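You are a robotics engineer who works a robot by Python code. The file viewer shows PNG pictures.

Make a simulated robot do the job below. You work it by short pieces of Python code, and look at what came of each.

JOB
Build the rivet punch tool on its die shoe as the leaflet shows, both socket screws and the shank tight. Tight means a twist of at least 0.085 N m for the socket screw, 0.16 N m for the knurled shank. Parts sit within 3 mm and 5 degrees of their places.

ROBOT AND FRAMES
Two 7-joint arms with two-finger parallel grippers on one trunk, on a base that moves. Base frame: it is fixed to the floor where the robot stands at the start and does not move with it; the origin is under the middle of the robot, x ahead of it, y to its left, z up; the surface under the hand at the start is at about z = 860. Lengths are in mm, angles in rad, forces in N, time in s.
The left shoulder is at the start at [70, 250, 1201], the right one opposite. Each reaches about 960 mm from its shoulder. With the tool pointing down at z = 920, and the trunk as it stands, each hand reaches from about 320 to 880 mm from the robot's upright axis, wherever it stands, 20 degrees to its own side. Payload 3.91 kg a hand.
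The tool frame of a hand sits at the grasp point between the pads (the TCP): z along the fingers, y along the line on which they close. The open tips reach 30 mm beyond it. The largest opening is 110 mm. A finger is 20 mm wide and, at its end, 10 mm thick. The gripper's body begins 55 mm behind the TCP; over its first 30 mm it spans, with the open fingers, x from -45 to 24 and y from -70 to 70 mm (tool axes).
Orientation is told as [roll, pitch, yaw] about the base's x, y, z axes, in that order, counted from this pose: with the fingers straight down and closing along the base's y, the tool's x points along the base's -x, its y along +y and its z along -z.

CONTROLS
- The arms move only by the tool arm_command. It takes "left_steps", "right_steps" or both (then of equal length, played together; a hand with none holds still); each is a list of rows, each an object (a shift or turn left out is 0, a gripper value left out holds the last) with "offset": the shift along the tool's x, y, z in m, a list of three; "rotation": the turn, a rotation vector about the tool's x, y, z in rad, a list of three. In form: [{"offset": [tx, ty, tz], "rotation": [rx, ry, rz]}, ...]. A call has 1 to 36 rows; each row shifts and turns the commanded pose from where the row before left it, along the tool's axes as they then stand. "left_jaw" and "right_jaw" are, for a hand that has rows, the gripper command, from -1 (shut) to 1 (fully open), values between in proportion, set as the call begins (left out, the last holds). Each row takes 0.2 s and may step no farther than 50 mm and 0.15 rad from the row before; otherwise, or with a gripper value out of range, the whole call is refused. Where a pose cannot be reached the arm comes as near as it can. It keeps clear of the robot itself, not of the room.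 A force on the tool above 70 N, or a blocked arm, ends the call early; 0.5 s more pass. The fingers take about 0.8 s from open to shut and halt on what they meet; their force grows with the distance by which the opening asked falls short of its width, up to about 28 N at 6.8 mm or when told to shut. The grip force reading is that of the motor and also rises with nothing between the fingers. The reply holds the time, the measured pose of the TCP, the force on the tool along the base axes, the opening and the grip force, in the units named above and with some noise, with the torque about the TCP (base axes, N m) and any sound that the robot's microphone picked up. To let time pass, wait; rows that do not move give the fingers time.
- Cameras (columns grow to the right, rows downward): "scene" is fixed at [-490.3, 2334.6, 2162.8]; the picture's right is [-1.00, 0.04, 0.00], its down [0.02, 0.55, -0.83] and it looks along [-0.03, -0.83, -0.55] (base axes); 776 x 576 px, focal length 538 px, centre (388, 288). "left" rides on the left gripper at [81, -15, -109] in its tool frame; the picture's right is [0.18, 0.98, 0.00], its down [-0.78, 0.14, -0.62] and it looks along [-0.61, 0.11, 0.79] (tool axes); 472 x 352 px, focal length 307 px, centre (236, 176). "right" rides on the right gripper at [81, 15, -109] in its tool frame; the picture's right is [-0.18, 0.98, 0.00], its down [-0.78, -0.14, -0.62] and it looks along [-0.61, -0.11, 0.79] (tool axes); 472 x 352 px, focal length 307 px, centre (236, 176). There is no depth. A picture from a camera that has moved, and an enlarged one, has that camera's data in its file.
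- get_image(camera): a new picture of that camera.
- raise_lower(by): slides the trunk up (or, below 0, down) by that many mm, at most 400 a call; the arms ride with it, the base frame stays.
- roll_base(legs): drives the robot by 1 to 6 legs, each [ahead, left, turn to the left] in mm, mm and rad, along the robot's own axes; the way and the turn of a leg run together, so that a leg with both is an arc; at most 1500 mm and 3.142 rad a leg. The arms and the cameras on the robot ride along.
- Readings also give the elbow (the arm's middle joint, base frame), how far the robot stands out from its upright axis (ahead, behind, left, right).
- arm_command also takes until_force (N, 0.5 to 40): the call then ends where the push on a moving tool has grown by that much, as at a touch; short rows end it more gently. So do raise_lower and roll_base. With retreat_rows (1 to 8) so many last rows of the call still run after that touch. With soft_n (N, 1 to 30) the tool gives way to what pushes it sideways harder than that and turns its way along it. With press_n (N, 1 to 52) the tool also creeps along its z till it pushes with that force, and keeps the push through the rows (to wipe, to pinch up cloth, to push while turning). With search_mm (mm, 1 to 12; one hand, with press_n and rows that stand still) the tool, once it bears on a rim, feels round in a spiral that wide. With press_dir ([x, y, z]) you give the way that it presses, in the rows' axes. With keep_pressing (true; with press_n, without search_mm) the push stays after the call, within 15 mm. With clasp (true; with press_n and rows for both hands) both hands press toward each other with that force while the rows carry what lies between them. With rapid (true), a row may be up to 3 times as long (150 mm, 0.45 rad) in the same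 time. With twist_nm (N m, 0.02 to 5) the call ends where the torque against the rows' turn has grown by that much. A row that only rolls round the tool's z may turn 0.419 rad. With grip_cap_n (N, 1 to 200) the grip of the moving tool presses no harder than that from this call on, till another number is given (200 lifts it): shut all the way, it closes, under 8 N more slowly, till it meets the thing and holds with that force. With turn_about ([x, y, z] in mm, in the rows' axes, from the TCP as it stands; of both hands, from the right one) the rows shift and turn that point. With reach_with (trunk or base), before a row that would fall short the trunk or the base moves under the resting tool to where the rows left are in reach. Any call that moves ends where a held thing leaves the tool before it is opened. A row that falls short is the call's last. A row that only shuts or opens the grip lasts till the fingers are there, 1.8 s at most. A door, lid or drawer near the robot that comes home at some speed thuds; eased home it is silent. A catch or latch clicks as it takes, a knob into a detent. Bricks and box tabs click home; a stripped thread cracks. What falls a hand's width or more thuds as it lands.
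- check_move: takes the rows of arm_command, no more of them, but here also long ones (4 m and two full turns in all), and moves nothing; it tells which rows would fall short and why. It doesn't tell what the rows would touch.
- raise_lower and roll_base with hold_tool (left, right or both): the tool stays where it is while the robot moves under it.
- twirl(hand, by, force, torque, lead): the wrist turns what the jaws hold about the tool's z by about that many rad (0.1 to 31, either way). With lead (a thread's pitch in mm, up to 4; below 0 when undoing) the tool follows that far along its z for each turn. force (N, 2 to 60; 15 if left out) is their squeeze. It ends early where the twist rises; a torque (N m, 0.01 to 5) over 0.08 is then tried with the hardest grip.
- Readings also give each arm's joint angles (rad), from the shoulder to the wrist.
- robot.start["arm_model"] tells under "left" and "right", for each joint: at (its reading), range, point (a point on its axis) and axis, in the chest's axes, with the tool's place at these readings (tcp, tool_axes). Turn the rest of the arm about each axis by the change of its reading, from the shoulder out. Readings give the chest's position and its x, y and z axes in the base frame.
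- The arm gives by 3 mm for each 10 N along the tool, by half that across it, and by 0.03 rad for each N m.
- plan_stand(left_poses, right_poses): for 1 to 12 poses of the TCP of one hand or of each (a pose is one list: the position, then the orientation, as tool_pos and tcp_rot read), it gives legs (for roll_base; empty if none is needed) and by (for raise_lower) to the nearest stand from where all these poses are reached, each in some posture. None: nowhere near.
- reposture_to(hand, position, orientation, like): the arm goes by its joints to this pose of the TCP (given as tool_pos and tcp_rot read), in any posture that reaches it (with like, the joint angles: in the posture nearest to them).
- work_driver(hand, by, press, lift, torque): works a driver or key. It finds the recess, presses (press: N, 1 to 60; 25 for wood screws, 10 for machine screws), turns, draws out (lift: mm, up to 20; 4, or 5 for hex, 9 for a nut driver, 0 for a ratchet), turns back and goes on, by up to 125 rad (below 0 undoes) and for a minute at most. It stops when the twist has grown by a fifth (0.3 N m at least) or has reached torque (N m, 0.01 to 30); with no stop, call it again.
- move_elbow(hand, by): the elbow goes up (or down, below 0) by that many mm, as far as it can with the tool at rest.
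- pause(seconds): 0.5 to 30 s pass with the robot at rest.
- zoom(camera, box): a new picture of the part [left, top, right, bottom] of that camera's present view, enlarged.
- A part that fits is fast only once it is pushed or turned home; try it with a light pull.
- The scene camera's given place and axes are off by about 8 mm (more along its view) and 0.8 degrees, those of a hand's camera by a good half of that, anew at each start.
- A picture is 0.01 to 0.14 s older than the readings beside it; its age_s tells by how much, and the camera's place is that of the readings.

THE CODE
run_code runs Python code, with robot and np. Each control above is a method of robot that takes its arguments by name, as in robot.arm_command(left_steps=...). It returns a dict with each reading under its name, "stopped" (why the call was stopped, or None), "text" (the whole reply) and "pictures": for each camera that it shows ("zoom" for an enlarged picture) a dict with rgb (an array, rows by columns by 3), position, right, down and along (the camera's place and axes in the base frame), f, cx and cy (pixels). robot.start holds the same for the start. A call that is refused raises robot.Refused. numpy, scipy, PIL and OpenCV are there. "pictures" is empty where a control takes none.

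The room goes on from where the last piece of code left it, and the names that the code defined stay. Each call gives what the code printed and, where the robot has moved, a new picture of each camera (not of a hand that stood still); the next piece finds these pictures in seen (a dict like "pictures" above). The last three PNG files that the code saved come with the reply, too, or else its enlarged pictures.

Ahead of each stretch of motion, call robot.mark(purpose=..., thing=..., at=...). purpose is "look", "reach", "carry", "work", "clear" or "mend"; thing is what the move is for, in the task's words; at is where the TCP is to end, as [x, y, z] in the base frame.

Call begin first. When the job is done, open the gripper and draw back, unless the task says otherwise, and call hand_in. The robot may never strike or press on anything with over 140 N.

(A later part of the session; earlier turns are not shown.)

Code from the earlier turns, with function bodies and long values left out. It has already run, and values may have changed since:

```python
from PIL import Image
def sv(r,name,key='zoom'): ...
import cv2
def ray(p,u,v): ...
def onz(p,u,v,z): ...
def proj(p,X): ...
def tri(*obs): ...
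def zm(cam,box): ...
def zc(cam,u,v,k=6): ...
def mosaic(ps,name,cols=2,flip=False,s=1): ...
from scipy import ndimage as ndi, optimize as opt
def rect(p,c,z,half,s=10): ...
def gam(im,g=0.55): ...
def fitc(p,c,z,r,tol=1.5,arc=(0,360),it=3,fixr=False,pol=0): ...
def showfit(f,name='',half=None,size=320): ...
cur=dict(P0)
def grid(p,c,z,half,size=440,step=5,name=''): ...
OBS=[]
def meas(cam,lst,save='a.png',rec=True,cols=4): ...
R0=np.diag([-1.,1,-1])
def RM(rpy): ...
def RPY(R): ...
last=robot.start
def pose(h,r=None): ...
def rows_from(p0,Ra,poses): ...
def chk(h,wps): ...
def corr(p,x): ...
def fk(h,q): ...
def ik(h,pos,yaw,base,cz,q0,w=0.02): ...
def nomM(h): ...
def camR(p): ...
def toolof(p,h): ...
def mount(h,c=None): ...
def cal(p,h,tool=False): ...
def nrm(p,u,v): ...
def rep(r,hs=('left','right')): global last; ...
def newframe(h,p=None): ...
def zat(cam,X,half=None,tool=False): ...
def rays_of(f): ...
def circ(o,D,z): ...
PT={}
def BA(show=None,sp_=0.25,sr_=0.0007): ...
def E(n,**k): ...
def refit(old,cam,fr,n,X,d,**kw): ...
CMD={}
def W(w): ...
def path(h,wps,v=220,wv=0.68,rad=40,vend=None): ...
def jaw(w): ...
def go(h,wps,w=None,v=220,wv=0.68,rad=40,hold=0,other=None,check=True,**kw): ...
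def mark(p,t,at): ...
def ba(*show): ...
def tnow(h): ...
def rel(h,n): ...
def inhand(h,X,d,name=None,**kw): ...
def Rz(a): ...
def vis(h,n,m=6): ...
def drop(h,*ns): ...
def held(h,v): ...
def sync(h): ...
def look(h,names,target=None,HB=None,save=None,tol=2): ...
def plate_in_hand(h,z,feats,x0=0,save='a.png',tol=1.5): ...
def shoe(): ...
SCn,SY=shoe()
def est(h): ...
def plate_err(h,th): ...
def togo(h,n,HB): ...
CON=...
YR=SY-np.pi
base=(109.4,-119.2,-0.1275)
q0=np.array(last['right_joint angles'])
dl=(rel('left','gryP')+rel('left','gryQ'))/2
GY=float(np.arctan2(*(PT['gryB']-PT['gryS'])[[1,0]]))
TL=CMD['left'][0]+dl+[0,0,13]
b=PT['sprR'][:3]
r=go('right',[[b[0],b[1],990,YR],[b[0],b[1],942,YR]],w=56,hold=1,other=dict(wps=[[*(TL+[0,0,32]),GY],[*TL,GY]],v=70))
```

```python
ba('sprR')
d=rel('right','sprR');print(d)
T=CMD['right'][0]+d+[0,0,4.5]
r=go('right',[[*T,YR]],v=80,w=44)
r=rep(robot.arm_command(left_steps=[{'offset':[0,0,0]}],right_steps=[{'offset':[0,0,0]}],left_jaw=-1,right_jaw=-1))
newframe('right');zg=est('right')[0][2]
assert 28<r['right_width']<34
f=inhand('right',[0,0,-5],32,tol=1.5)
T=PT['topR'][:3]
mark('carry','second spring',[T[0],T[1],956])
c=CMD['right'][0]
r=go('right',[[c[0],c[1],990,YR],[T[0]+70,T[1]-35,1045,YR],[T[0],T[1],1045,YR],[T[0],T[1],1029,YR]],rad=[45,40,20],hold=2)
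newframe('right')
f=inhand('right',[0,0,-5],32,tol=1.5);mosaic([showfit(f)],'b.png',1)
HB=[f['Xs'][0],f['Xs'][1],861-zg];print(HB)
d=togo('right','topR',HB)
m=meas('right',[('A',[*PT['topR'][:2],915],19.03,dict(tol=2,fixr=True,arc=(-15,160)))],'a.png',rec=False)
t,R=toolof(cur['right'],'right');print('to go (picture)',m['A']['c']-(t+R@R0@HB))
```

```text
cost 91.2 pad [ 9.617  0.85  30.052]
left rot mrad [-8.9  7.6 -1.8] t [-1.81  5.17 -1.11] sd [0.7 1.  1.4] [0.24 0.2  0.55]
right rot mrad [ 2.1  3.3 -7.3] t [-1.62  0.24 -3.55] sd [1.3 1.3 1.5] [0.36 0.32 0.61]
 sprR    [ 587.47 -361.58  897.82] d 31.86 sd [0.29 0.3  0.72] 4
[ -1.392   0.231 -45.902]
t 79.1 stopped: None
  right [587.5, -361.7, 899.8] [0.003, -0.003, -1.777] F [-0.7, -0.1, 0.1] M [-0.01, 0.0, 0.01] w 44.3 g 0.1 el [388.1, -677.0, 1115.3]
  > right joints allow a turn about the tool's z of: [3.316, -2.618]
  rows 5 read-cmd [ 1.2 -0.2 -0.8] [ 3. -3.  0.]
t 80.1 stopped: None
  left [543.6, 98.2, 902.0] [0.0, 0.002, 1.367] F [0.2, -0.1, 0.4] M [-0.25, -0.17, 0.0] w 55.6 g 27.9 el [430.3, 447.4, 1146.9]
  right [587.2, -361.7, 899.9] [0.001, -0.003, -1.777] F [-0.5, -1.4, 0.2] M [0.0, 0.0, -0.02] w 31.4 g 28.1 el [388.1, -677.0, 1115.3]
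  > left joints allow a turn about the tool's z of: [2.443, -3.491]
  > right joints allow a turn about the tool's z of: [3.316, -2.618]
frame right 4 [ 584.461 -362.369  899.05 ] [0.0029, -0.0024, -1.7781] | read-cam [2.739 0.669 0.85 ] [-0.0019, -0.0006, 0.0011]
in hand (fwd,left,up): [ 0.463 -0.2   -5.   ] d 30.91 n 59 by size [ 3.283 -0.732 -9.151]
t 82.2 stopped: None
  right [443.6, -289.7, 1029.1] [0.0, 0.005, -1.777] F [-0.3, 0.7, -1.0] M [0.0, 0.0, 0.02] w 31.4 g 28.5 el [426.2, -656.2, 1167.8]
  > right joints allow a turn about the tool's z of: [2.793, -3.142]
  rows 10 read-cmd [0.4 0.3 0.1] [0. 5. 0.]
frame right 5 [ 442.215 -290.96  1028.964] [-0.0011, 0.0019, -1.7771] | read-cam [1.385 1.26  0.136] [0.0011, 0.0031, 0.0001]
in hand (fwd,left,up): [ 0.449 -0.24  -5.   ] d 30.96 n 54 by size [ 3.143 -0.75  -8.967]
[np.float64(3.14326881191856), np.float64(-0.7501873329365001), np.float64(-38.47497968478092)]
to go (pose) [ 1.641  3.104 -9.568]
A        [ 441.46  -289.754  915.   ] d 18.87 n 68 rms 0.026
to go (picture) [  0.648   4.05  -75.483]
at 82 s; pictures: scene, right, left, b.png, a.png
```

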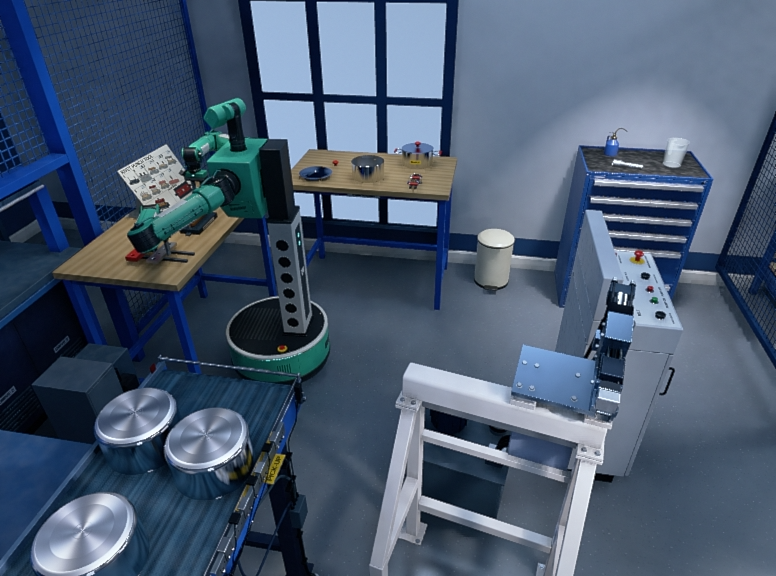

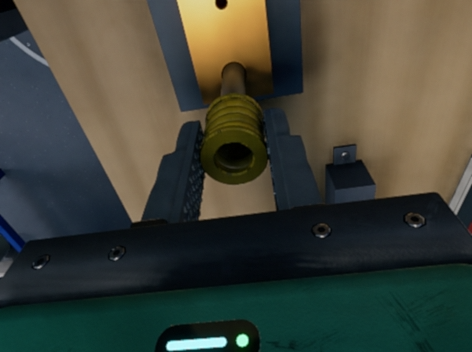

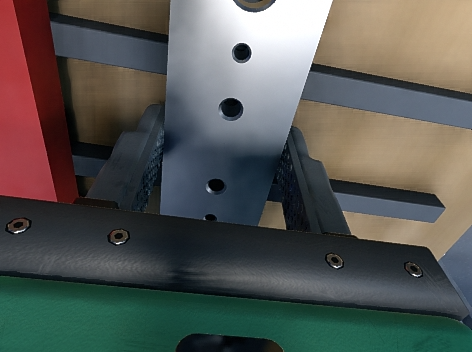

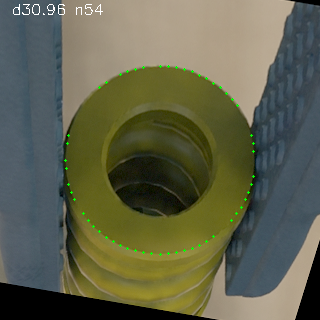

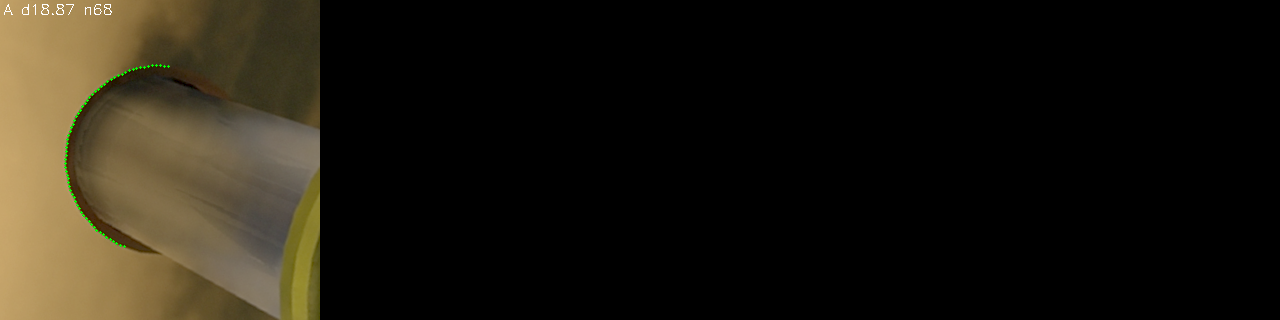

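```python
f=inhand('right',[-1.2,0,-37.7],32,tol=1.5,arc=(115,245));f2=inhand('right',[-1.2,0,-3],17.5,tol=.7);mosaic([showfit(f),showfit(f2)],'b.png',2)
HB=[f['c'][0]-f['r']+16,f['c'][1],861-zg];print(HB)
d1=togo('right','topR',HB)
d2=m['A']['c']-(t+R@R0@HB);print('to go (picture)',d2)
```

```text
in hand (fwd,left,up): [ -0.761  -0.019 -37.7  ] d 30.45 n 57 by size [  3.254  -0.779 -45.373]
in hand (fwd,left,up): [-1.395  0.104 -3.   ] d 17.27 n 68 by size [-0.355 -0.092 -4.541]
[np.float64(0.016199254387895934), np.float64(-0.019110165742432742), np.float64(-38.47497968478092)]
to go (pose) [ 0.285  0.193 -9.579]
to go (picture) [ -0.708   1.139 -75.489]
at 82 s; pictures: b.png
```

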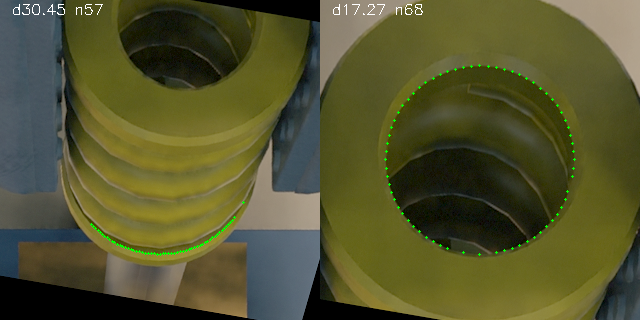

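```python
c=CMD['right'][0];e=np.array([-.4,0,0]);HB=[-1,0,-38.5]
r=go('right',[[*(c+e+[0,0,-4]),YR],[*(c+e+[0,0,-77.5]),YR]],v=24,until_force=8,hold=1)
newframe('right');d=togo('right',np.r_[PT['topR'][:2],915],HB)
assert abs(d[2])<2.5
c=CMD['right'][0]
mark('clear','second spring',c+[0,0,45])
r=go('right',[],w=46)
newframe('left')
PC,PA=plate_in_hand('left',-12.8,[(-46,7.7),(-22,10.9),(22,10.9)],save='c.png',x0=.6)
SCn,SY=shoe();Y=SY+0.001
T=SCn-Rz(Y)@PC;cl=CMD['left'][0];b=PT['pun1'][:3]
mark('carry','punch holder plate',[T[0],T[1],979])
r=go('right',[[c[0],c[1],1005,YR],[c[0]-2,c[1]-70,1012,YR],[b[0],b[1],1005,YR],[b[0],b[1],976,YR]],rad=[25,35,25],hold=2,
     other=dict(wps=[[cl[0],cl[1],960,GY],[cl[0]-15,cl[1]-70,1042,Y],[T[0],T[1],1042,Y],[T[0],T[1],1021,Y]],rad=[30,45,20],v=170))
newframe('left');newframe('right')
PC,PA=plate_in_hand('left',-12.8,[(-46,7.7),(-22,10.9),(22,10.9)],save='c.png',x0=.6)
e=plate_err('left',15)
m=meas('right',[E('pun1',tol=1.5,fixr=True),E('pun2',tol=1.5,fixr=True)],'a.png')
```

```text
t 86.7 stopped: stopped in row 19 (right hand): the force on the tool changed by as much as was asked; the commanded pose now lies on the row's line, as far along as the tool got
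  right [443.7, -289.6, 955.3] [-0.002, 0.005, -1.777] F [-0.5, -0.1, -1.0] M [0.02, 0.02, -0.02] w 31.4 g 27.9 el [414.5, -662.1, 1123.3]
  > right joints allow a turn about the tool's z of: [2.793, -3.142]
  > stopped in row 19 (right hand): the force on the tool changed by as much as was asked; the commanded pose now lies on the row's line, as far along as the tool got
  rows 19 read-cmd [0.9 0.4 3.8] [-2.  5.  0.]
frame right 6 [ 441.954 -289.615  955.151] [-0.0022, 0.0035, -1.7754] | read-cam [1.746 0.015 0.149] [0.0002, 0.0015, -0.0016]
to go (pose) [ 0.193 -1.563 -1.73 ]
t 87.3 stopped: None
  right [443.8, -289.9, 955.1] [-0.002, 0.003, -1.777] F [-0.4, 0.3, 0.5] M [0.05, -0.03, -0.01] w 46.1 g 0.1 el [414.5, -662.1, 1123.3]
  > right joints allow a turn about the tool's z of: [2.793, -3.142]
  rows 1 read-cmd [ 1.  -0.3 -0.1] [ 0. -1. -1.]
frame left 27 [543.939  97.271 901.186] [0.0019, 0.0005, 1.3671] | read-cam [-0.939  0.929 -0.486] [-0.0009, 0.0015, -0.0011]
-46 [-45.54   0.12 -12.8 ] d 7.70 n 72
-22 [-21.561   0.056 -12.8  ] d 10.89 n 72
22 [ 22.431  -0.051 -12.8  ] d 10.91 n 72
plate centre in hand [  0.469   0.007 -12.849] yaw -0.0025 scale 0.9996
t 91.6 stopped: None
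  right [500.8, -507.4, 975.9] [0.005, -0.002, -1.775] F [-0.7, 0.8, -0.1] M [-0.01, 0.03, 0.02] w 46.1 g 0.0 el [233.7, -764.1, 1171.7]
  left [458.0, -224.6, 1019.4] [0.0, 0.002, 1.366] F [0.7, -0.8, -10.2] M [-0.03, 0.02, -0.01] w 55.6 g 27.7 el [606.1, 116.8, 1197.7]
  > left joints allow a turn about the tool's z of: [3.142, -2.618]
  > right joints allow a turn about the tool's z of: [3.491, -2.443]
  rows 17 read-cmd [ 1.3 -1.6 -0.1] [ 5. -2.  2.]
  rows 17 read-cmd [ 0.5 -2.5 -1.6] [0. 2. 2.]
frame left 28 [ 460.045 -224.668 1021.662] [-0.0005, 0.0004, 1.3666] | read-cam [-2.045  0.068 -2.262] [0.0005, 0.0016, -0.0006]
frame right 7 [ 501.911 -507.265  974.977] [0.0046, -0.0018, -1.7775] | read-cam [-1.111 -0.135  0.923] [0.0004, -0.0002, 0.0025]
-46 [-45.551   0.112 -12.8  ] d 7.69 n 72
-22 [-21.569   0.05  -12.8  ] d 10.89 n 72
22 [ 22.413  -0.046 -12.8  ] d 10.91 n 63
plate centre in hand [  0.463   0.008 -12.862] yaw -0.0023 scale 0.9995
to posts [array([-1.938,  2.88 , -5.898]), array([ -2.005,   3.205, -12.224])]
pun1     [ 500.417 -505.301  933.702] d 11.87 n 64 rms 0.021
pun2     [ 508.604 -466.553  933.696] d 11.94 n 72 rms 0.012
at 92 s; pictures: scene, right, left, c.png, a.png
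```

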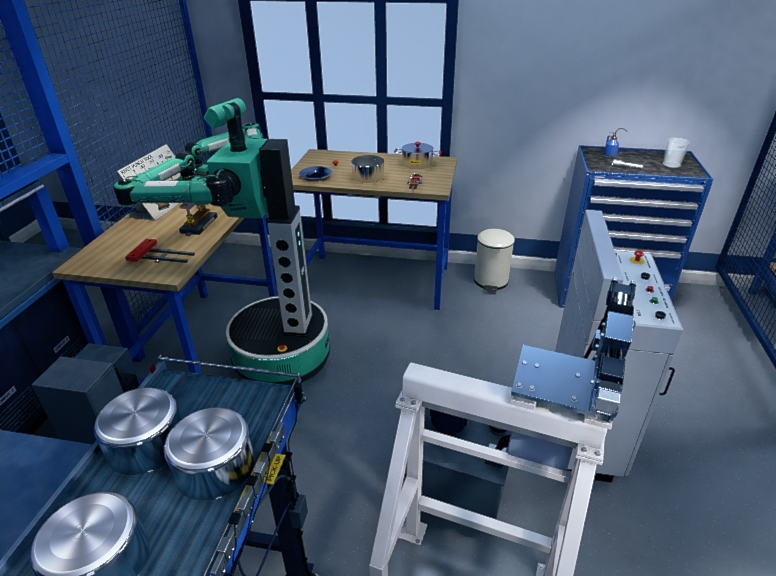

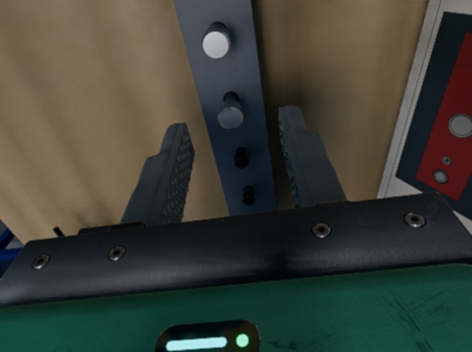

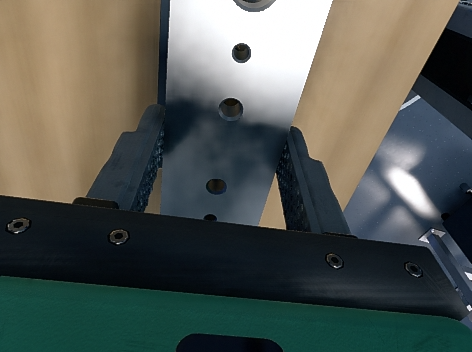

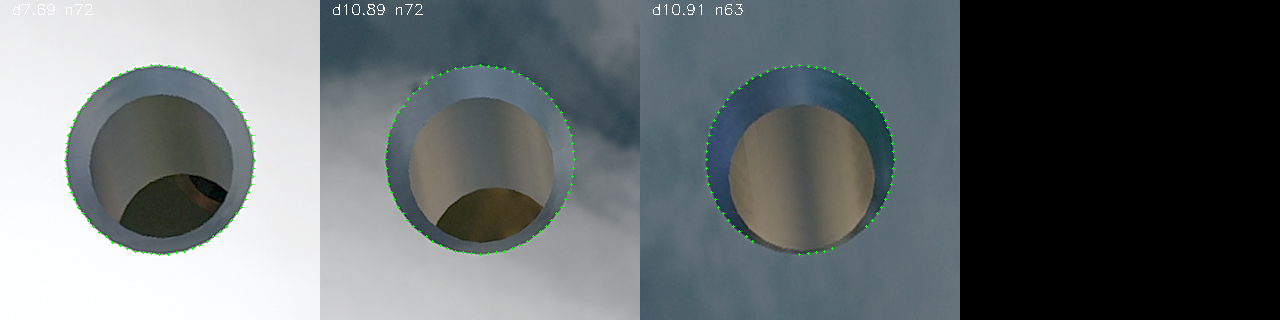

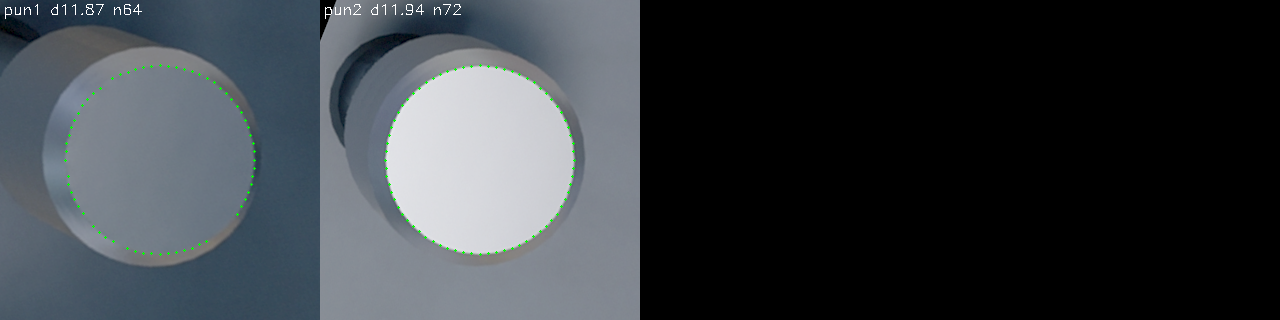

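```python
c=CMD['left'][0]
r=go('left',[[*(c+[-1.4,2.3,-3.5]),Y]],v=20,hold=1)
newframe('left');e=plate_err('left',14)
em=(e[0]+e[1])/2;assert np.linalg.norm(em[:2])<2.2
c=CMD['left'][0];e2=em*[.6,.6,0];dz=e[0][2]-(987.2-951.5)-2.5
r=go('left',[[*(c+e2+[0,0,-1.5]),Y],[*(c+e2+[0,0,dz]),Y]],v=20,until_force=12,hold=1)
newframe('left');e=plate_err('left',14)
PC,PA=plate_in_hand('left',-12.8,[(-46,7.7),(-22,10.9),(22,10.9)],save='c.png',x0=.6)
sv(robot.zoom(camera='scene',box=[165,190,235,242]),'b.png');
```

```text
t 92.5 stopped: None
  left [457.3, -221.1, 1017.2] [0.0, 0.002, 1.366] F [0.3, -0.5, -10.2] M [0.01, 0.0, 0.03] w 55.6 g 28.2 el [606.4, 119.2, 1193.6]
  > left joints allow a turn about the tool's z of: [3.142, -2.618]
  rows 4 read-cmd [ 1.2 -1.3 -0.3] [0. 2. 2.]
frame left 29 [ 456.801 -221.099 1018.409] [0.0016, 0.0002, 1.3669] | read-cam [ 0.499 -0.001 -1.209] [-0.0016, 0.0018, -0.0009]
to posts [array([ 0.072, -0.666, -4.18 ]), array([ -0.018,  -0.336, -10.49 ])]
t 96.0 stopped: stopped in row 14 (left hand): the force on the tool changed by as much as was asked; the commanded pose now lies on the row's line, as far along as the tool got
  left [457.3, -221.2, 978.6] [0.001, 0.002, 1.364] F [-0.6, -0.6, -9.9] M [-0.05, 0.01, -0.03] w 55.6 g 28.1 el [603.7, 118.0, 1170.4]
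  > left joints allow a turn about the tool's z of: [3.142, -2.793]
  > stopped in row 14 (left hand): the force on the tool changed by as much as was asked; the commanded pose now lies on the row's line, as far along as the tool got
  rows 14 read-cmd [ 1.2 -1.1  3.5] [ 1.  2. -0.]
frame left 30 [ 459.322 -220.827  979.338] [0.0018, 0.0023, 1.3658] | read-cam [-2.022 -0.373 -0.738] [-0.0008, -0.0003, -0.0018]
to posts [array([-1.274, -0.705, 34.732]), array([-1.151, -0.42 , 28.27 ])]
-46 [-45.579   0.108 -12.8  ] d 7.68 n 72
-22 [-21.59    0.047 -12.8  ] d 10.90 n 71
22 [ 22.414  -0.047 -12.8  ] d 10.91 n 69
plate centre in hand [  0.42    0.002 -12.81 ] yaw -0.0023 scale 0.9999
at 96 s; pictures: scene, left, c.png, b.png
```

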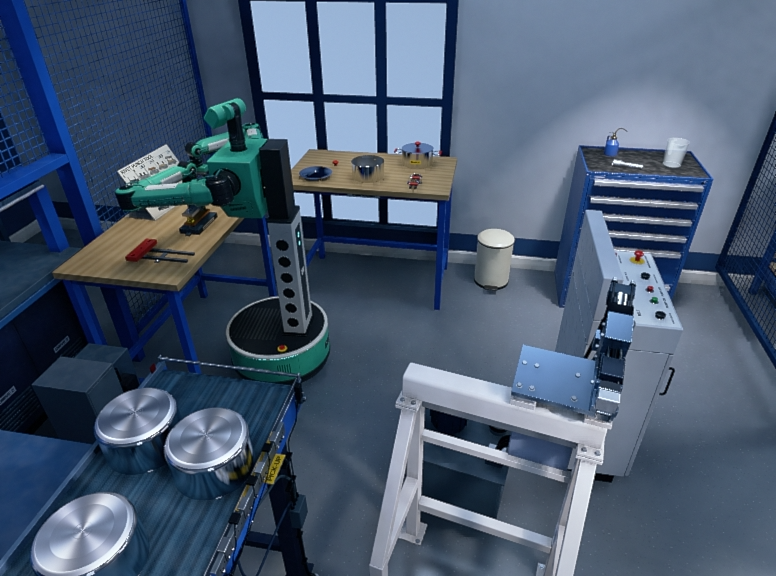

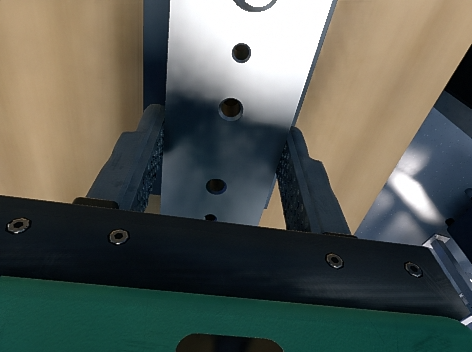

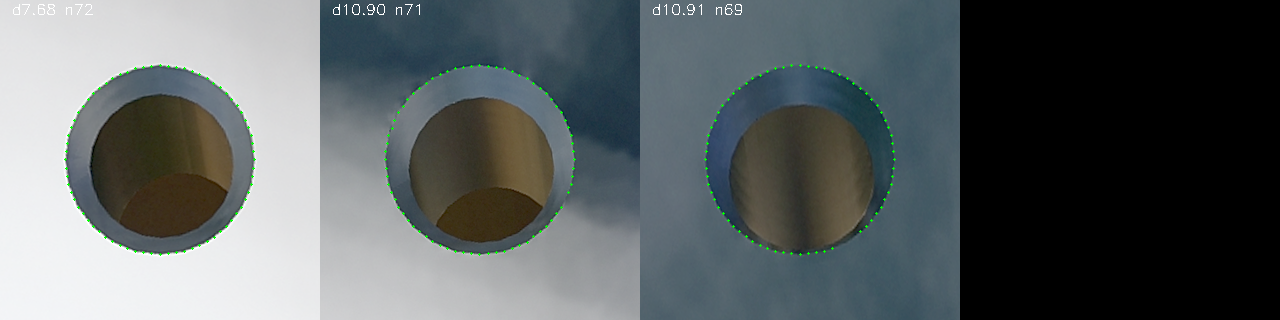

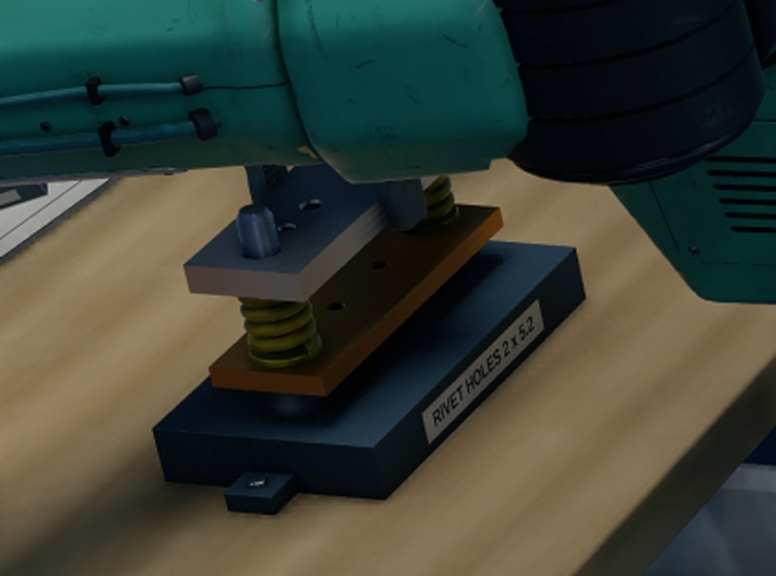

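```python
ba('pun1','pun2')
print(cur['right']['raw']['position'],robot.get_image(camera='right')['pictures']['right']['position'])
p1=zat('right',PT['pun1'][:3]+[0,0,-10],20);p2=zc('right',241,157,6);p3=zc('right',249,194,6)
mosaic([gam(np.asarray(q['rgb']),.45) for q in(p1,p2,p3)],'a.png',3)
o=cur['right']['position'];tp=[o_ for o_ in OBS if o_[:3]==('pun1','right',7)][0][3]['c']
im=gam(np.asarray(p1['rgb']),.45).copy();im=cv2.resize(im,None,fx=2,fy=2,interpolation=cv2.INTER_CUBIC)
n=(o-tp)*[1,1,0];n/=np.linalg.norm(n);s_=np.cross(n,[0,0,1])
for dz in range(0,32,2):
    u,v=proj(p1,tp+n*(7 if dz<15 else 4)-[0,0,dz])*2;cv2.circle(im,(int(u),int(v)),2,(255,0,0) if dz<15 else (0,255,0),-1);cv2.putText(im,str(dz),(int(u)+(8 if dz<15 else -30),int(v)+3),0,.35,(255,255,0),1)
Image.fromarray(im).save('b.png')
```

```text
cost 93.7 pad [ 9.616  0.846 30.05 ]
left rot mrad [-8.9  7.5 -2. ] t [-1.81  5.14 -1.05] sd [0.7 1.  1.3] [0.24 0.19 0.55]
right rot mrad [ 2.   3.4 -7.7] t [-1.61  0.17 -3.6 ] sd [1.3 1.3 1.4] [0.34 0.31 0.59]
 pun1    [ 499.66 -505.78  933.49] d 11.97 sd [0.33 0.32 0.64] 4
 pun2    [ 507.9  -466.76  933.49] d 12.01 sd [0.29 0.29 0.64] 4
[ 532.4 -430.7 1083.9] [ 530.9 -431.8 1084.8]
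at 96 s; pictures: a.png, b.png
```

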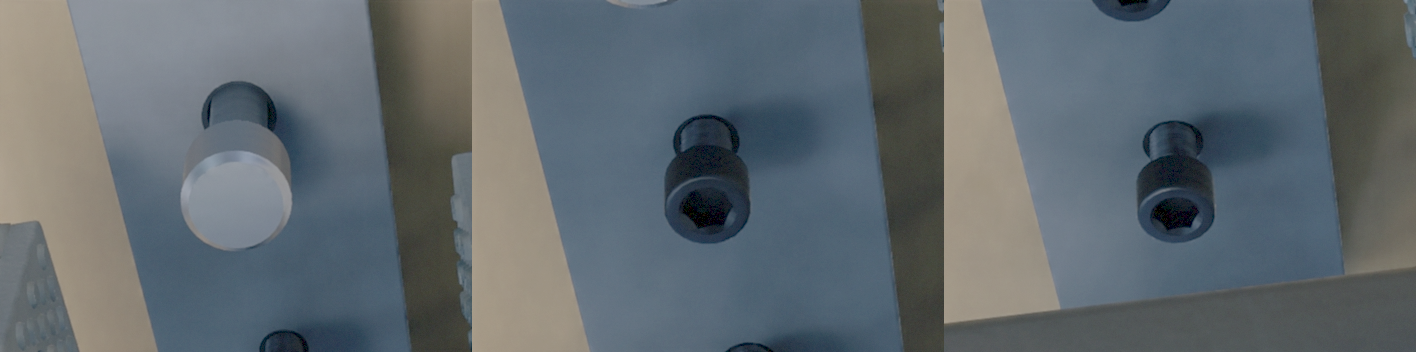

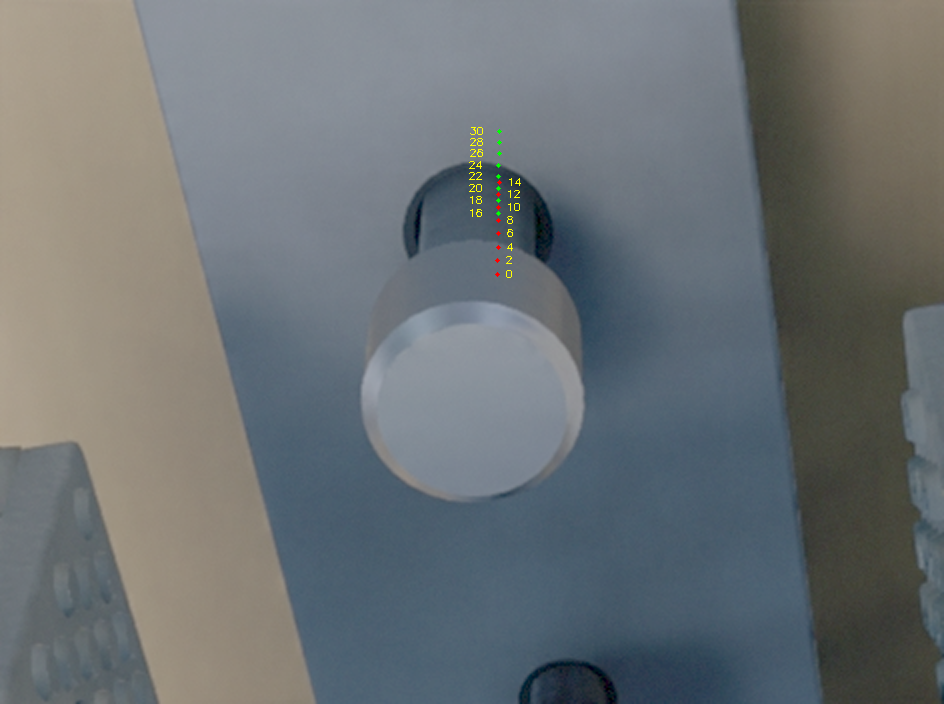

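```python
newframe('right')
PT['scr2']=np.r_[onz(cal(p2,'right'),707-472,210,920),4.9];PT['scr1']=np.r_[onz(cal(p3,'right'),1176-944,214,920),4.9]
m=meas('right',[E('pun1',tol=1.5,fixr=True),E('pun2',tol=1.5,fixr=True),E('scr2',tol=.6),E('scr1',tol=.6)],'a.png')
drop('right','scr1','scr2')
ba('pun1','pun2')
d=rel('right','pun1');print(d)
TR=CMD['right'][0]+d*[.8,.8,1]+[0,0,21.8]
c=CMD['left'][0]
mark('clear','punch holder plate',c+[0,0,45])
r=go('left',[],w=72)
g=PT['redC'][:3];RY=float(np.arctan2(*(PT['redB']-PT['redA'])[[1,0]]))
mark('reach','first punch',TR)
r=go('left',[[c[0],c[1],1030,Y],[545,-190,1040,Y],[g[0],g[1],1000,RY],[g[0],g[1],950,RY]],rad=[25,40,35],hold=1,other=dict(wps=[[*TR,YR]],v=60,w=28,delay=7))
newframe('right');newframe('left')
f=inhand('right',[0,0,-21.8],12,tol=1.5,fixr=True);mosaic([showfit(f)],'b.png',1)
```

```text
frame right 8 [ 500.346 -508.548  976.024] [0.0032, -0.0033, -1.7759] | read-cam [ 1.254  1.348 -0.024] [0.0018, 0.0013, 0.0009]
pun1     [ 498.262 -506.922  933.488] d 11.95 n 65 rms 0.023
pun2     [ 506.45  -467.964  933.488] d 11.99 n 72 rms 0.011
scr2     [ 490.014 -546.139  920.   ] d 9.42 n 52 rms 0.025
scr1     [ 482.837 -580.301  920.   ] d 9.43 n 53 rms 0.029
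cost 99.6 pad [ 9.628  0.92  30.055]
left rot mrad [-8.8  7.6 -1.6] t [-1.75  5.18 -1.19] sd [0.7 1.  1.3] [0.24 0.19 0.54]
right rot mrad [ 2.3  3.4 -7. ] t [-1.48  0.31 -3.84] sd [1.3 1.3 1.3] [0.33 0.3  0.58]
 pun1    [ 499.42 -505.92  933.61] d 11.97 sd [0.3  0.31 0.63] 5
 pun2    [ 507.68 -466.9   933.61] d 12.01 sd [0.27 0.27 0.63] 5
[ -2.045   1.679 -42.456]
t 96.6 stopped: None
  left [456.6, -221.2, 979.4] [0.001, 0.002, 1.366] F [-0.1, 0.2, 1.1] M [-0.03, 0.0, 0.02] w 72.0 g 0.1 el [603.7, 118.0, 1170.4]
  > left joints allow a turn about the tool's z of: [3.142, -2.793]
  rows 1 read-cmd [-1.7 -0.2 -2.5] [-0. -0.  1.]
t 100.3 stopped: None
  left [647.8, 76.6, 945.6] [0.001, 0.002, 1.366] F [0.5, 0.2, -0.1] M [0.0, 0.0, -0.02] w 72.0 g 0.0 el [483.4, 410.3, 1164.3]
  right [500.6, -507.3, 955.2] [0.005, 0.0, -1.775] F [-0.5, 0.2, 0.1] M [-0.01, 0.0, 0.01] w 28.5 g 0.0 el [230.2, -767.0, 1163.0]
  > left joints allow a turn about the tool's z of: [2.269, -3.665]
  > right joints allow a turn about the tool's z of: [3.491, -2.443]
  rows 13 read-cmd [-0.6  1.1 -4.4] [1. 2. 5.]
  rows 13 read-cmd [ 2.7 -2.9 -0.1] [5. 0. 2.]
frame right 9 [ 500.021 -506.319  956.07 ] [0.003, -0.0014, -1.7766] | read-cam [ 0.579 -0.981 -0.87 ] [0.002, 0.0014, 0.0016]
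frame left 31 [648.505  76.213 946.145] [0.0015, 0.001, 1.3655] | read-cam [-0.705  0.387 -0.545] [-0.0005, 0.001, 0.0005]
in hand (fwd,left,up): [ -1.497  -0.739 -21.8  ] d 11.92 n 64 by size [ -0.989  -0.841 -22.677]
at 100 s; pictures: scene, right, left, a.png, b.png
```

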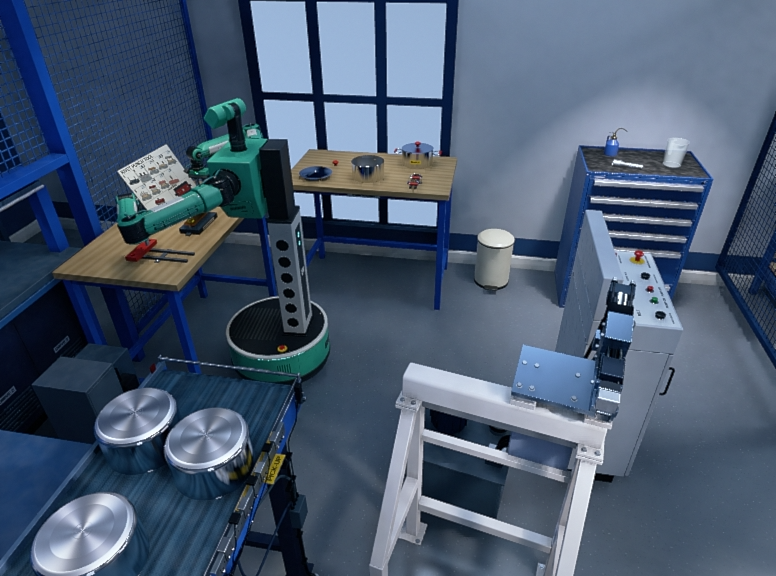

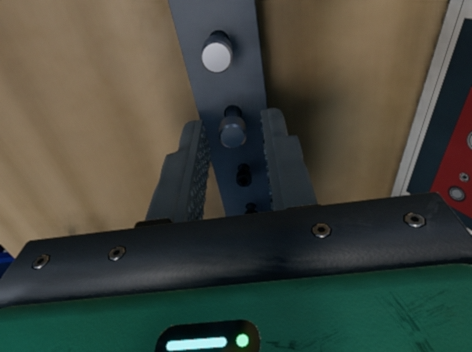

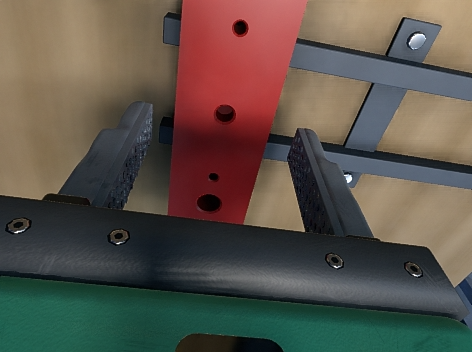

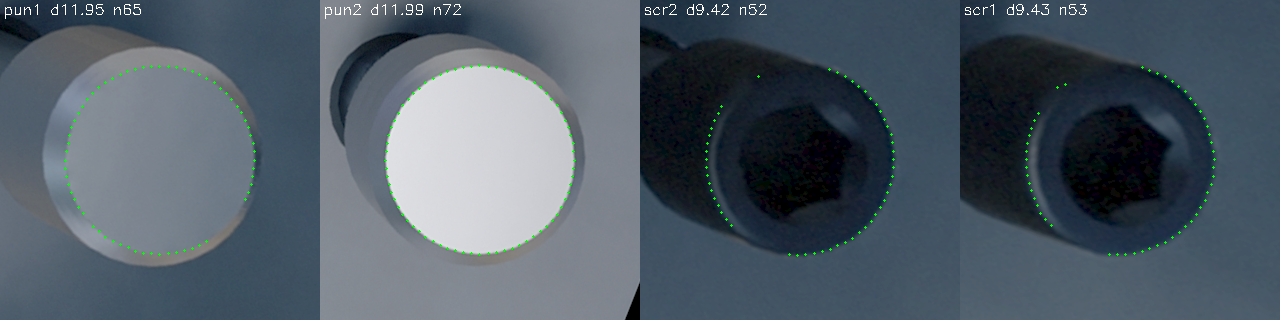

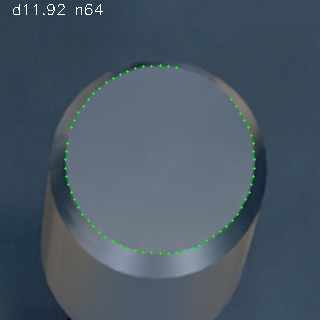

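```python
m=meas('right',[E('pun1',tol=1.5,fixr=True),E('pun2',tol=1.5,fixr=True)],None)
r=go('right',[],w=0)
assert 11<r['right_width']<15
T=PT['holeR'][:3]
mark('carry','first punch',[T[0],T[1],999])
c=CMD['right'][0]
r=go('right',[[c[0],c[1],1040,YR],[c[0]-15,c[1]+90,1095,YR],[T[0],T[1],1095,YR],[T[0],T[1],1069,YR]],rad=[25,45,20],hold=2,v=180)
newframe('right')
f=inhand('right',[-1,0,-22.5],12,tol=1.5,fixr=True)
for n,s in(('hP',-22),('hQ',22),('hS',-46),('hT',46)):
    PT[n]=np.r_[(SCn+Rz(SY)@[s,0,0])[:2],966.3,5.45 if abs(s)==22 else 3.85]
m=meas('right',[E(n,tol=1.5,fixr=True) for n in('hP','hQ','hS','topR')],'a.png')
q=cal(zc('right',234,95,3.5),'right',True)
Image.fromarray(cv2.resize(gam(np.asarray(q['rgb'])),None,fx=2,fy=2,interpolation=cv2.INTER_CUBIC)).save('b.png')
qs=sv(robot.zoom(camera='scene',box=[160,165,245,228]),'c.png');
```

```text
pun1     [ 499.51  -505.101  933.606] d 11.99 n 66 rms 0.023
pun2     [ 507.764 -466.106  933.606] d 12.00 n 72 rms 0.010
t 100.9 stopped: None
  right [500.5, -505.4, 954.5] [0.004, 0.0, -1.773] F [-0.2, 0.4, -0.3] M [0.0, 0.04, -0.03] w 12.5 g 27.6 el [230.2, -767.0, 1163.0]
  > right joints allow a turn about the tool's z of: [3.491, -2.443]
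  rows 1 read-cmd [ 2.6 -1.  -0.8] [4. 0. 4.]
t 104.6 stopped: None
  right [453.3, -243.5, 1068.1] [0.004, -0.002, -1.773] F [-0.4, -0.3, -0.5] M [0.01, 0.01, 0.01] w 12.5 g 27.8 el [464.5, -607.0, 1204.2]
  > right joints allow a turn about the tool's z of: [2.793, -3.316]
  rows 15 read-cmd [ 0.3 -0.3 -0.9] [ 4. -2.  4.]
frame right 10 [ 453.948 -244.579 1068.92 ] [0.0012, -0.0005, -1.7765] | read-cam [-0.648  1.079 -0.82 ] [0.0028, -0.0015, 0.0035]
in hand (fwd,left,up): [ -0.239   0.013 -22.5  ] d 11.96 n 59 by size [  0.009  -0.034 -22.925]
hP       [ 452.684 -242.77   966.3  ] d 10.97 n 60 rms 0.024
hQ       [ 461.754 -199.551  966.3  ] d 10.82 n 72 rms 0.015
hS       [ 447.279 -265.062  966.3  ] d 7.51 n 22 rms 0.036
topR     [ 442.613 -289.663  981.003] d 12.05 n 26 rms 0.036
at 105 s; pictures: scene, right, a.png, b.png, c.png
```

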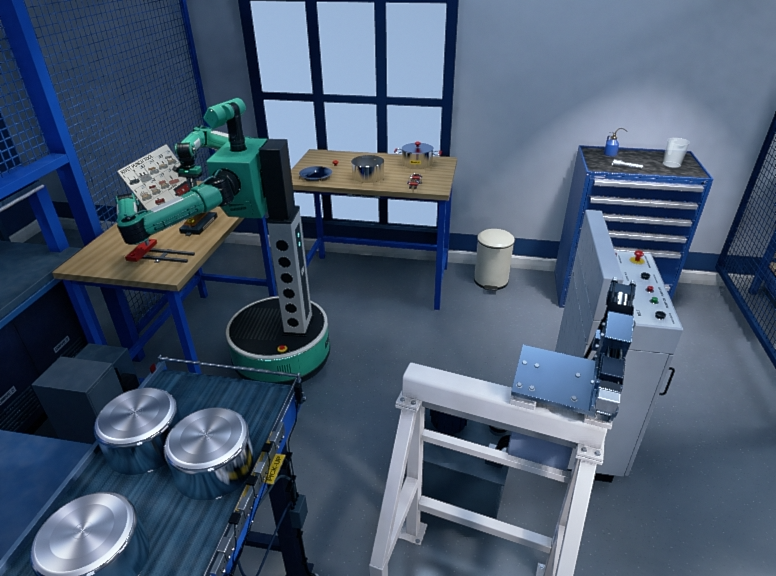

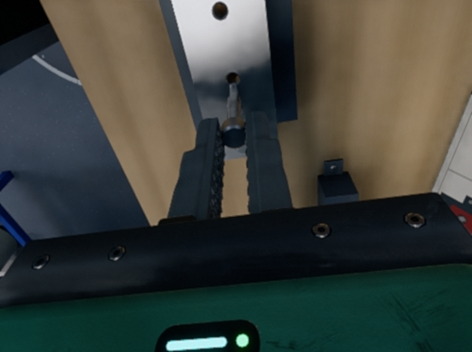

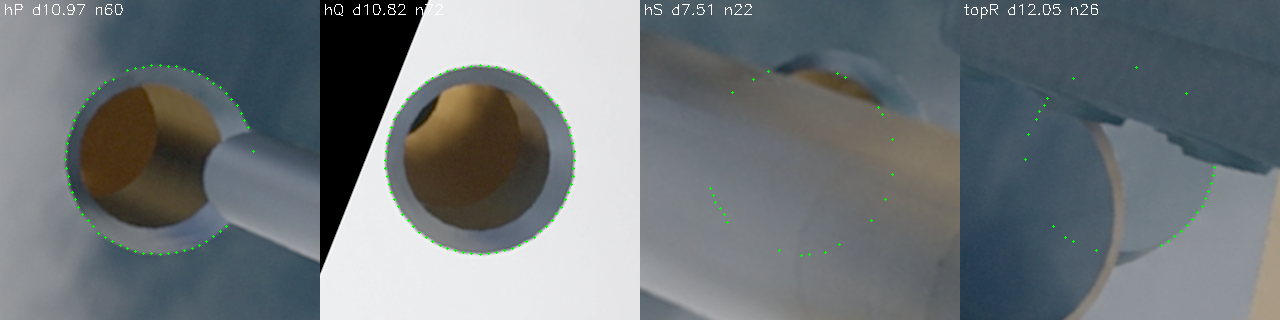

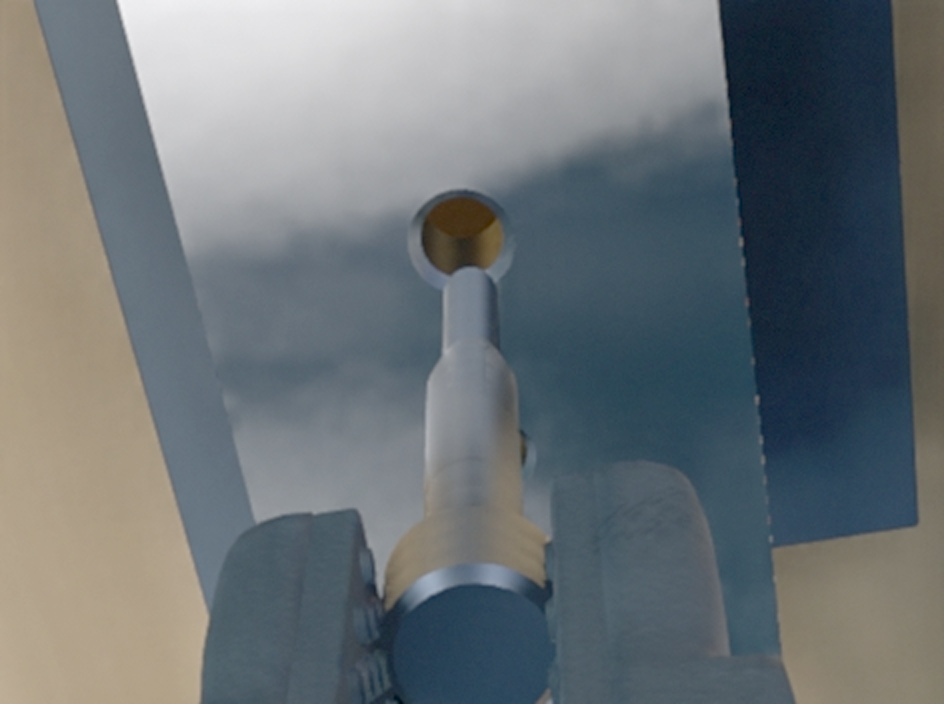

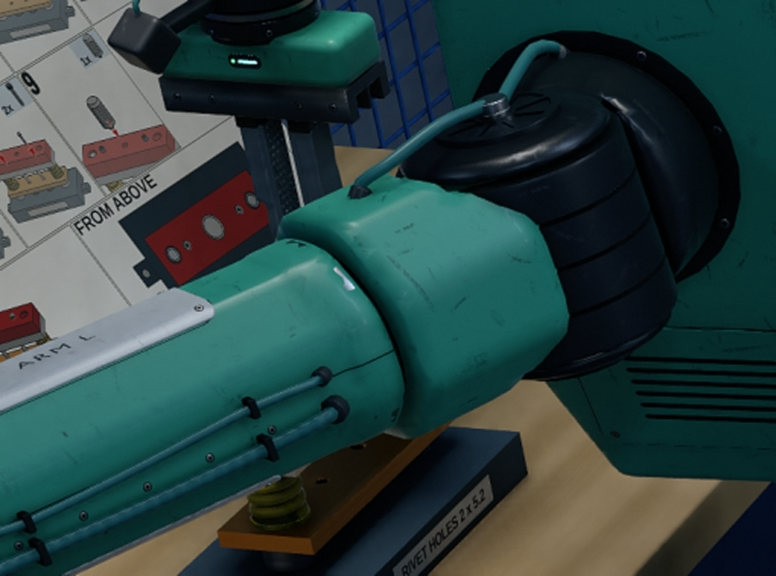

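```python
drop('right','hS','topR')
CON+=[('z','hP','hQ',0,.1),('d','hP','hQ',44,.05),('xy','hP','holeR',0,.25),('xy','hQ','holeL',0,.25)]
ba('hP','hQ')
q=cal(q,'right',True)
for L in(60,64,66,68,70):
    X=onz(q,470/2,266/2,-22.7-L);n=(q['position']-X)*[1,1,0];n/=np.linalg.norm(n);print(L,X-2.55*n)
def tilt_of(f):
    p=f['p'];N=rays_of(f)@camR(p).T;o=p['position']
    def res(x):
        n=np.array([x[0],x[1],1]);c=np.array([x[2],x[3],f['c'][2]]);P=o+N*(((c-o)@n)/(N@n))[:,None]
        return np.linalg.norm(P-c,axis=1)-x[4]
    s=opt.least_squares(res,[0,0,*f['c'][:2],f['r']]);return s.x,np.sqrt(np.diag(np.linalg.inv(s.jac.T@s.jac)))[:2]*s.fun.std()
print(tilt_of(f));print(rel('right','hP'))
```

```text
cost 101.5 pad [ 9.622  0.886 30.053]
left rot mrad [-8.8  7.5 -1.6] t [-1.78  5.18 -1.13] sd [0.7 1.  1.3] [0.24 0.19 0.54]
right rot mrad [ 2.1  3.5 -7. ] t [-1.57  0.29 -3.73] sd [1.3 1.3 1.3] [0.32 0.29 0.56]
 hP      [ 453.01 -243.12  966.91] d 10.93 sd [0.26 0.26 1.05] 1
 hQ      [ 462.05 -200.06  966.91] d 10.78 sd [0.27 0.26 1.07] 1
60 [ -3.928  -0.295 -82.7  ]
64 [ -2.434  -0.596 -86.7  ]
66 [ -1.687  -0.747 -88.7  ]
68 [ -0.94   -0.898 -90.7  ]
70 [ -0.193  -1.048 -92.7  ]
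(array([ 0.005,  0.012, -0.241,  0.022,  5.989]), array([0.003, 0.003]))
[  -1.157    1.971 -102.006]
at 105 s; pictures: none, as the robot has not moved
```

```python
c=CMD['right'][0]
r=go('right',[[*(c+[-.4,1.2,-5]),YR],[*(c+[-.9,1.6,-71.5]),YR]],v=24,until_force=6,hold=1)
d=look('right',['hQ'],'hP',[0,0,-32.7],save='a.png')
f=inhand('right',[0,0,-22.5],12,tol=1.5,fixr=True)
Image.fromarray(gam(np.asarray(zc('right',234,125,3)['rgb']),.55)).save('b.png')
```

```text
t 108.4 stopped: None
  right [453.4, -242.8, 998.5] [-0.002, 0.0, -1.775] F [-3.5, 2.8, 1.3] M [0.08, 0.09, 0.0] w 12.5 g 28.2 el [462.2, -612.9, 1161.8]
  > right joints allow a turn about the tool's z of: [2.618, -3.142]
  rows 18 read-cmd [ 1.3 -1.2  1. ] [-2.  0.  2.]
frame right 11 [ 452.375 -243.442  997.643] [-0.0001, -0.0005, -1.7769] | read-cam [1.025 0.642 0.857] [-0.0019, 0.0005, 0.0019]
hQ       [ 461.361 -199.434  966.912] d 10.71 n 72 rms 0.013
cost 103.1 pad [ 9.623  0.889 30.053]
to go [-0.046  0.906  1.792]
in hand (fwd,left,up): [ -0.206   0.022 -22.5  ] d 11.98 n 43 by size [ -0.07   -0.004 -22.731]
at 108 s; pictures: scene, right, a.png, b.png
```

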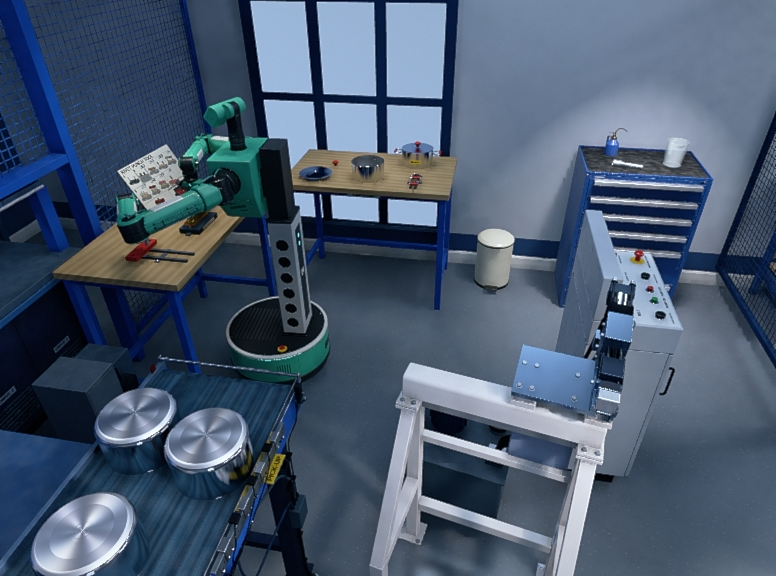

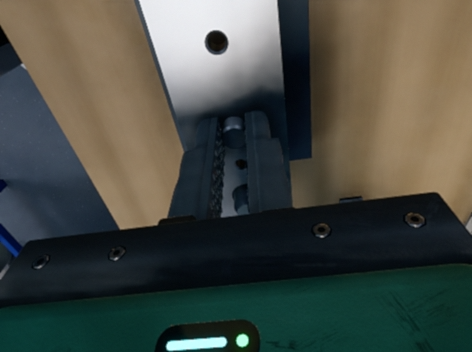

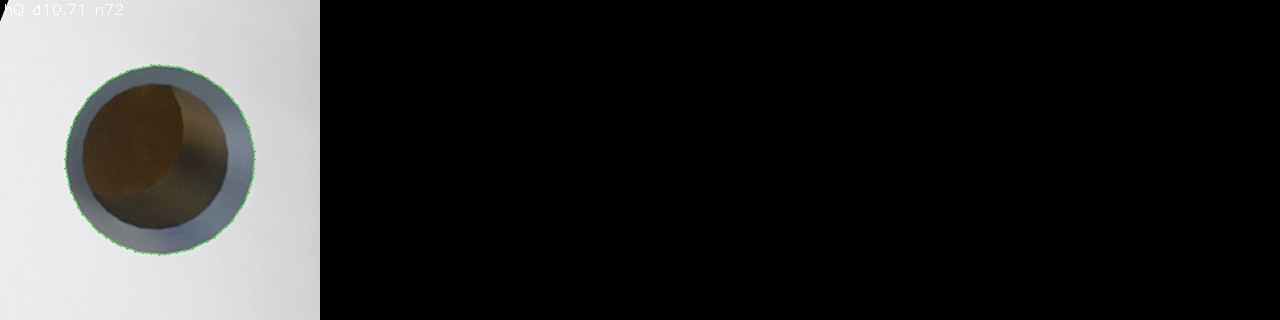

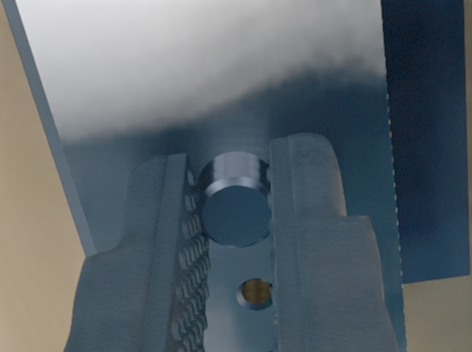

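```python
c=CMD['right'][0]
mark('clear','first punch',c+[0,0,35])
r=go('right',[],w=30)
newframe('right')
PT['pA']=np.r_[PT['hP'][:2],975.5,6]
m=meas('right',[E(n,tol=1.5,fixr=True) for n in('hQ','pA','hS','topR')],'a.png')
b=PT['pun2'][:3]
mark('reach','second punch',[b[0],b[1],955])
r=go('right',[[c[0],c[1],1040,YR],[b[0]-20,b[1]+90,1040,YR],[b[0],b[1],1010,YR],[b[0],b[1],972,YR]],rad=[18,45,20],hold=1)
d=look('right',['pun2'],'pun2',[0,0,-22],save='b.png')
```

```text
t 109.1 stopped: None
  right [453.1, -243.0, 996.2] [0.006, 0.0, -1.777] F [-1.0, -0.2, -0.2] M [0.01, 0.0, 0.01] w 29.9 g 0.1 el [462.2, -612.9, 1161.8]
  > right joints allow a turn about the tool's z of: [2.618, -3.142]
  rows 1 read-cmd [ 1.  -1.4 -1.3] [6. 0. 0.]
frame right 12 [ 454.371 -244.604  997.004] [0.0073, -0.0013, -1.7766] | read-cam [-1.271  1.604 -0.804] [-0.0013, 0.0013, -0.0004]
hQ       [ 462.191 -199.861  966.81 ] d 10.73 n 72 rms 0.014
pA       [ 453.2   -243.393  975.5  ] d 11.99 n 67 rms 0.024
hS       [ 448.224 -266.166  966.3  ] d 7.64 n 61 rms 0.026
topR     [ 443.097 -289.443  980.946] d 11.52 n 46 rms 0.024
t 112.1 stopped: None
  right [510.0, -467.6, 971.6] [0.006, 0.0, -1.775] F [0.5, 0.5, 0.3] M [0.03, 0.01, -0.01] w 29.9 g 0.1 el [269.5, -751.1, 1169.6]
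  > right joints allow a turn about the tool's z of: [3.316, -2.443]
  rows 10 read-cmd [ 2.3 -0.8 -0.4] [6. 0. 2.]
frame right 13 [ 510.036 -470.108  972.847] [0.006, -0.0004, -1.7756] | read-cam [-0.036  2.508 -1.247] [-0.0, 0.0004, 0.0006]
pun2     [ 507.891 -467.721  933.527] d 13.96 n 67 rms 0.018
cost 114.8 pad [ 9.626  0.907 30.054]
  res ('pun2', 'right', 13) [ 0.8 -1.8 14.4]
to go [ -2.232   2.761 -16.861]
at 112 s; pictures: scene, right, a.png, b.png
```

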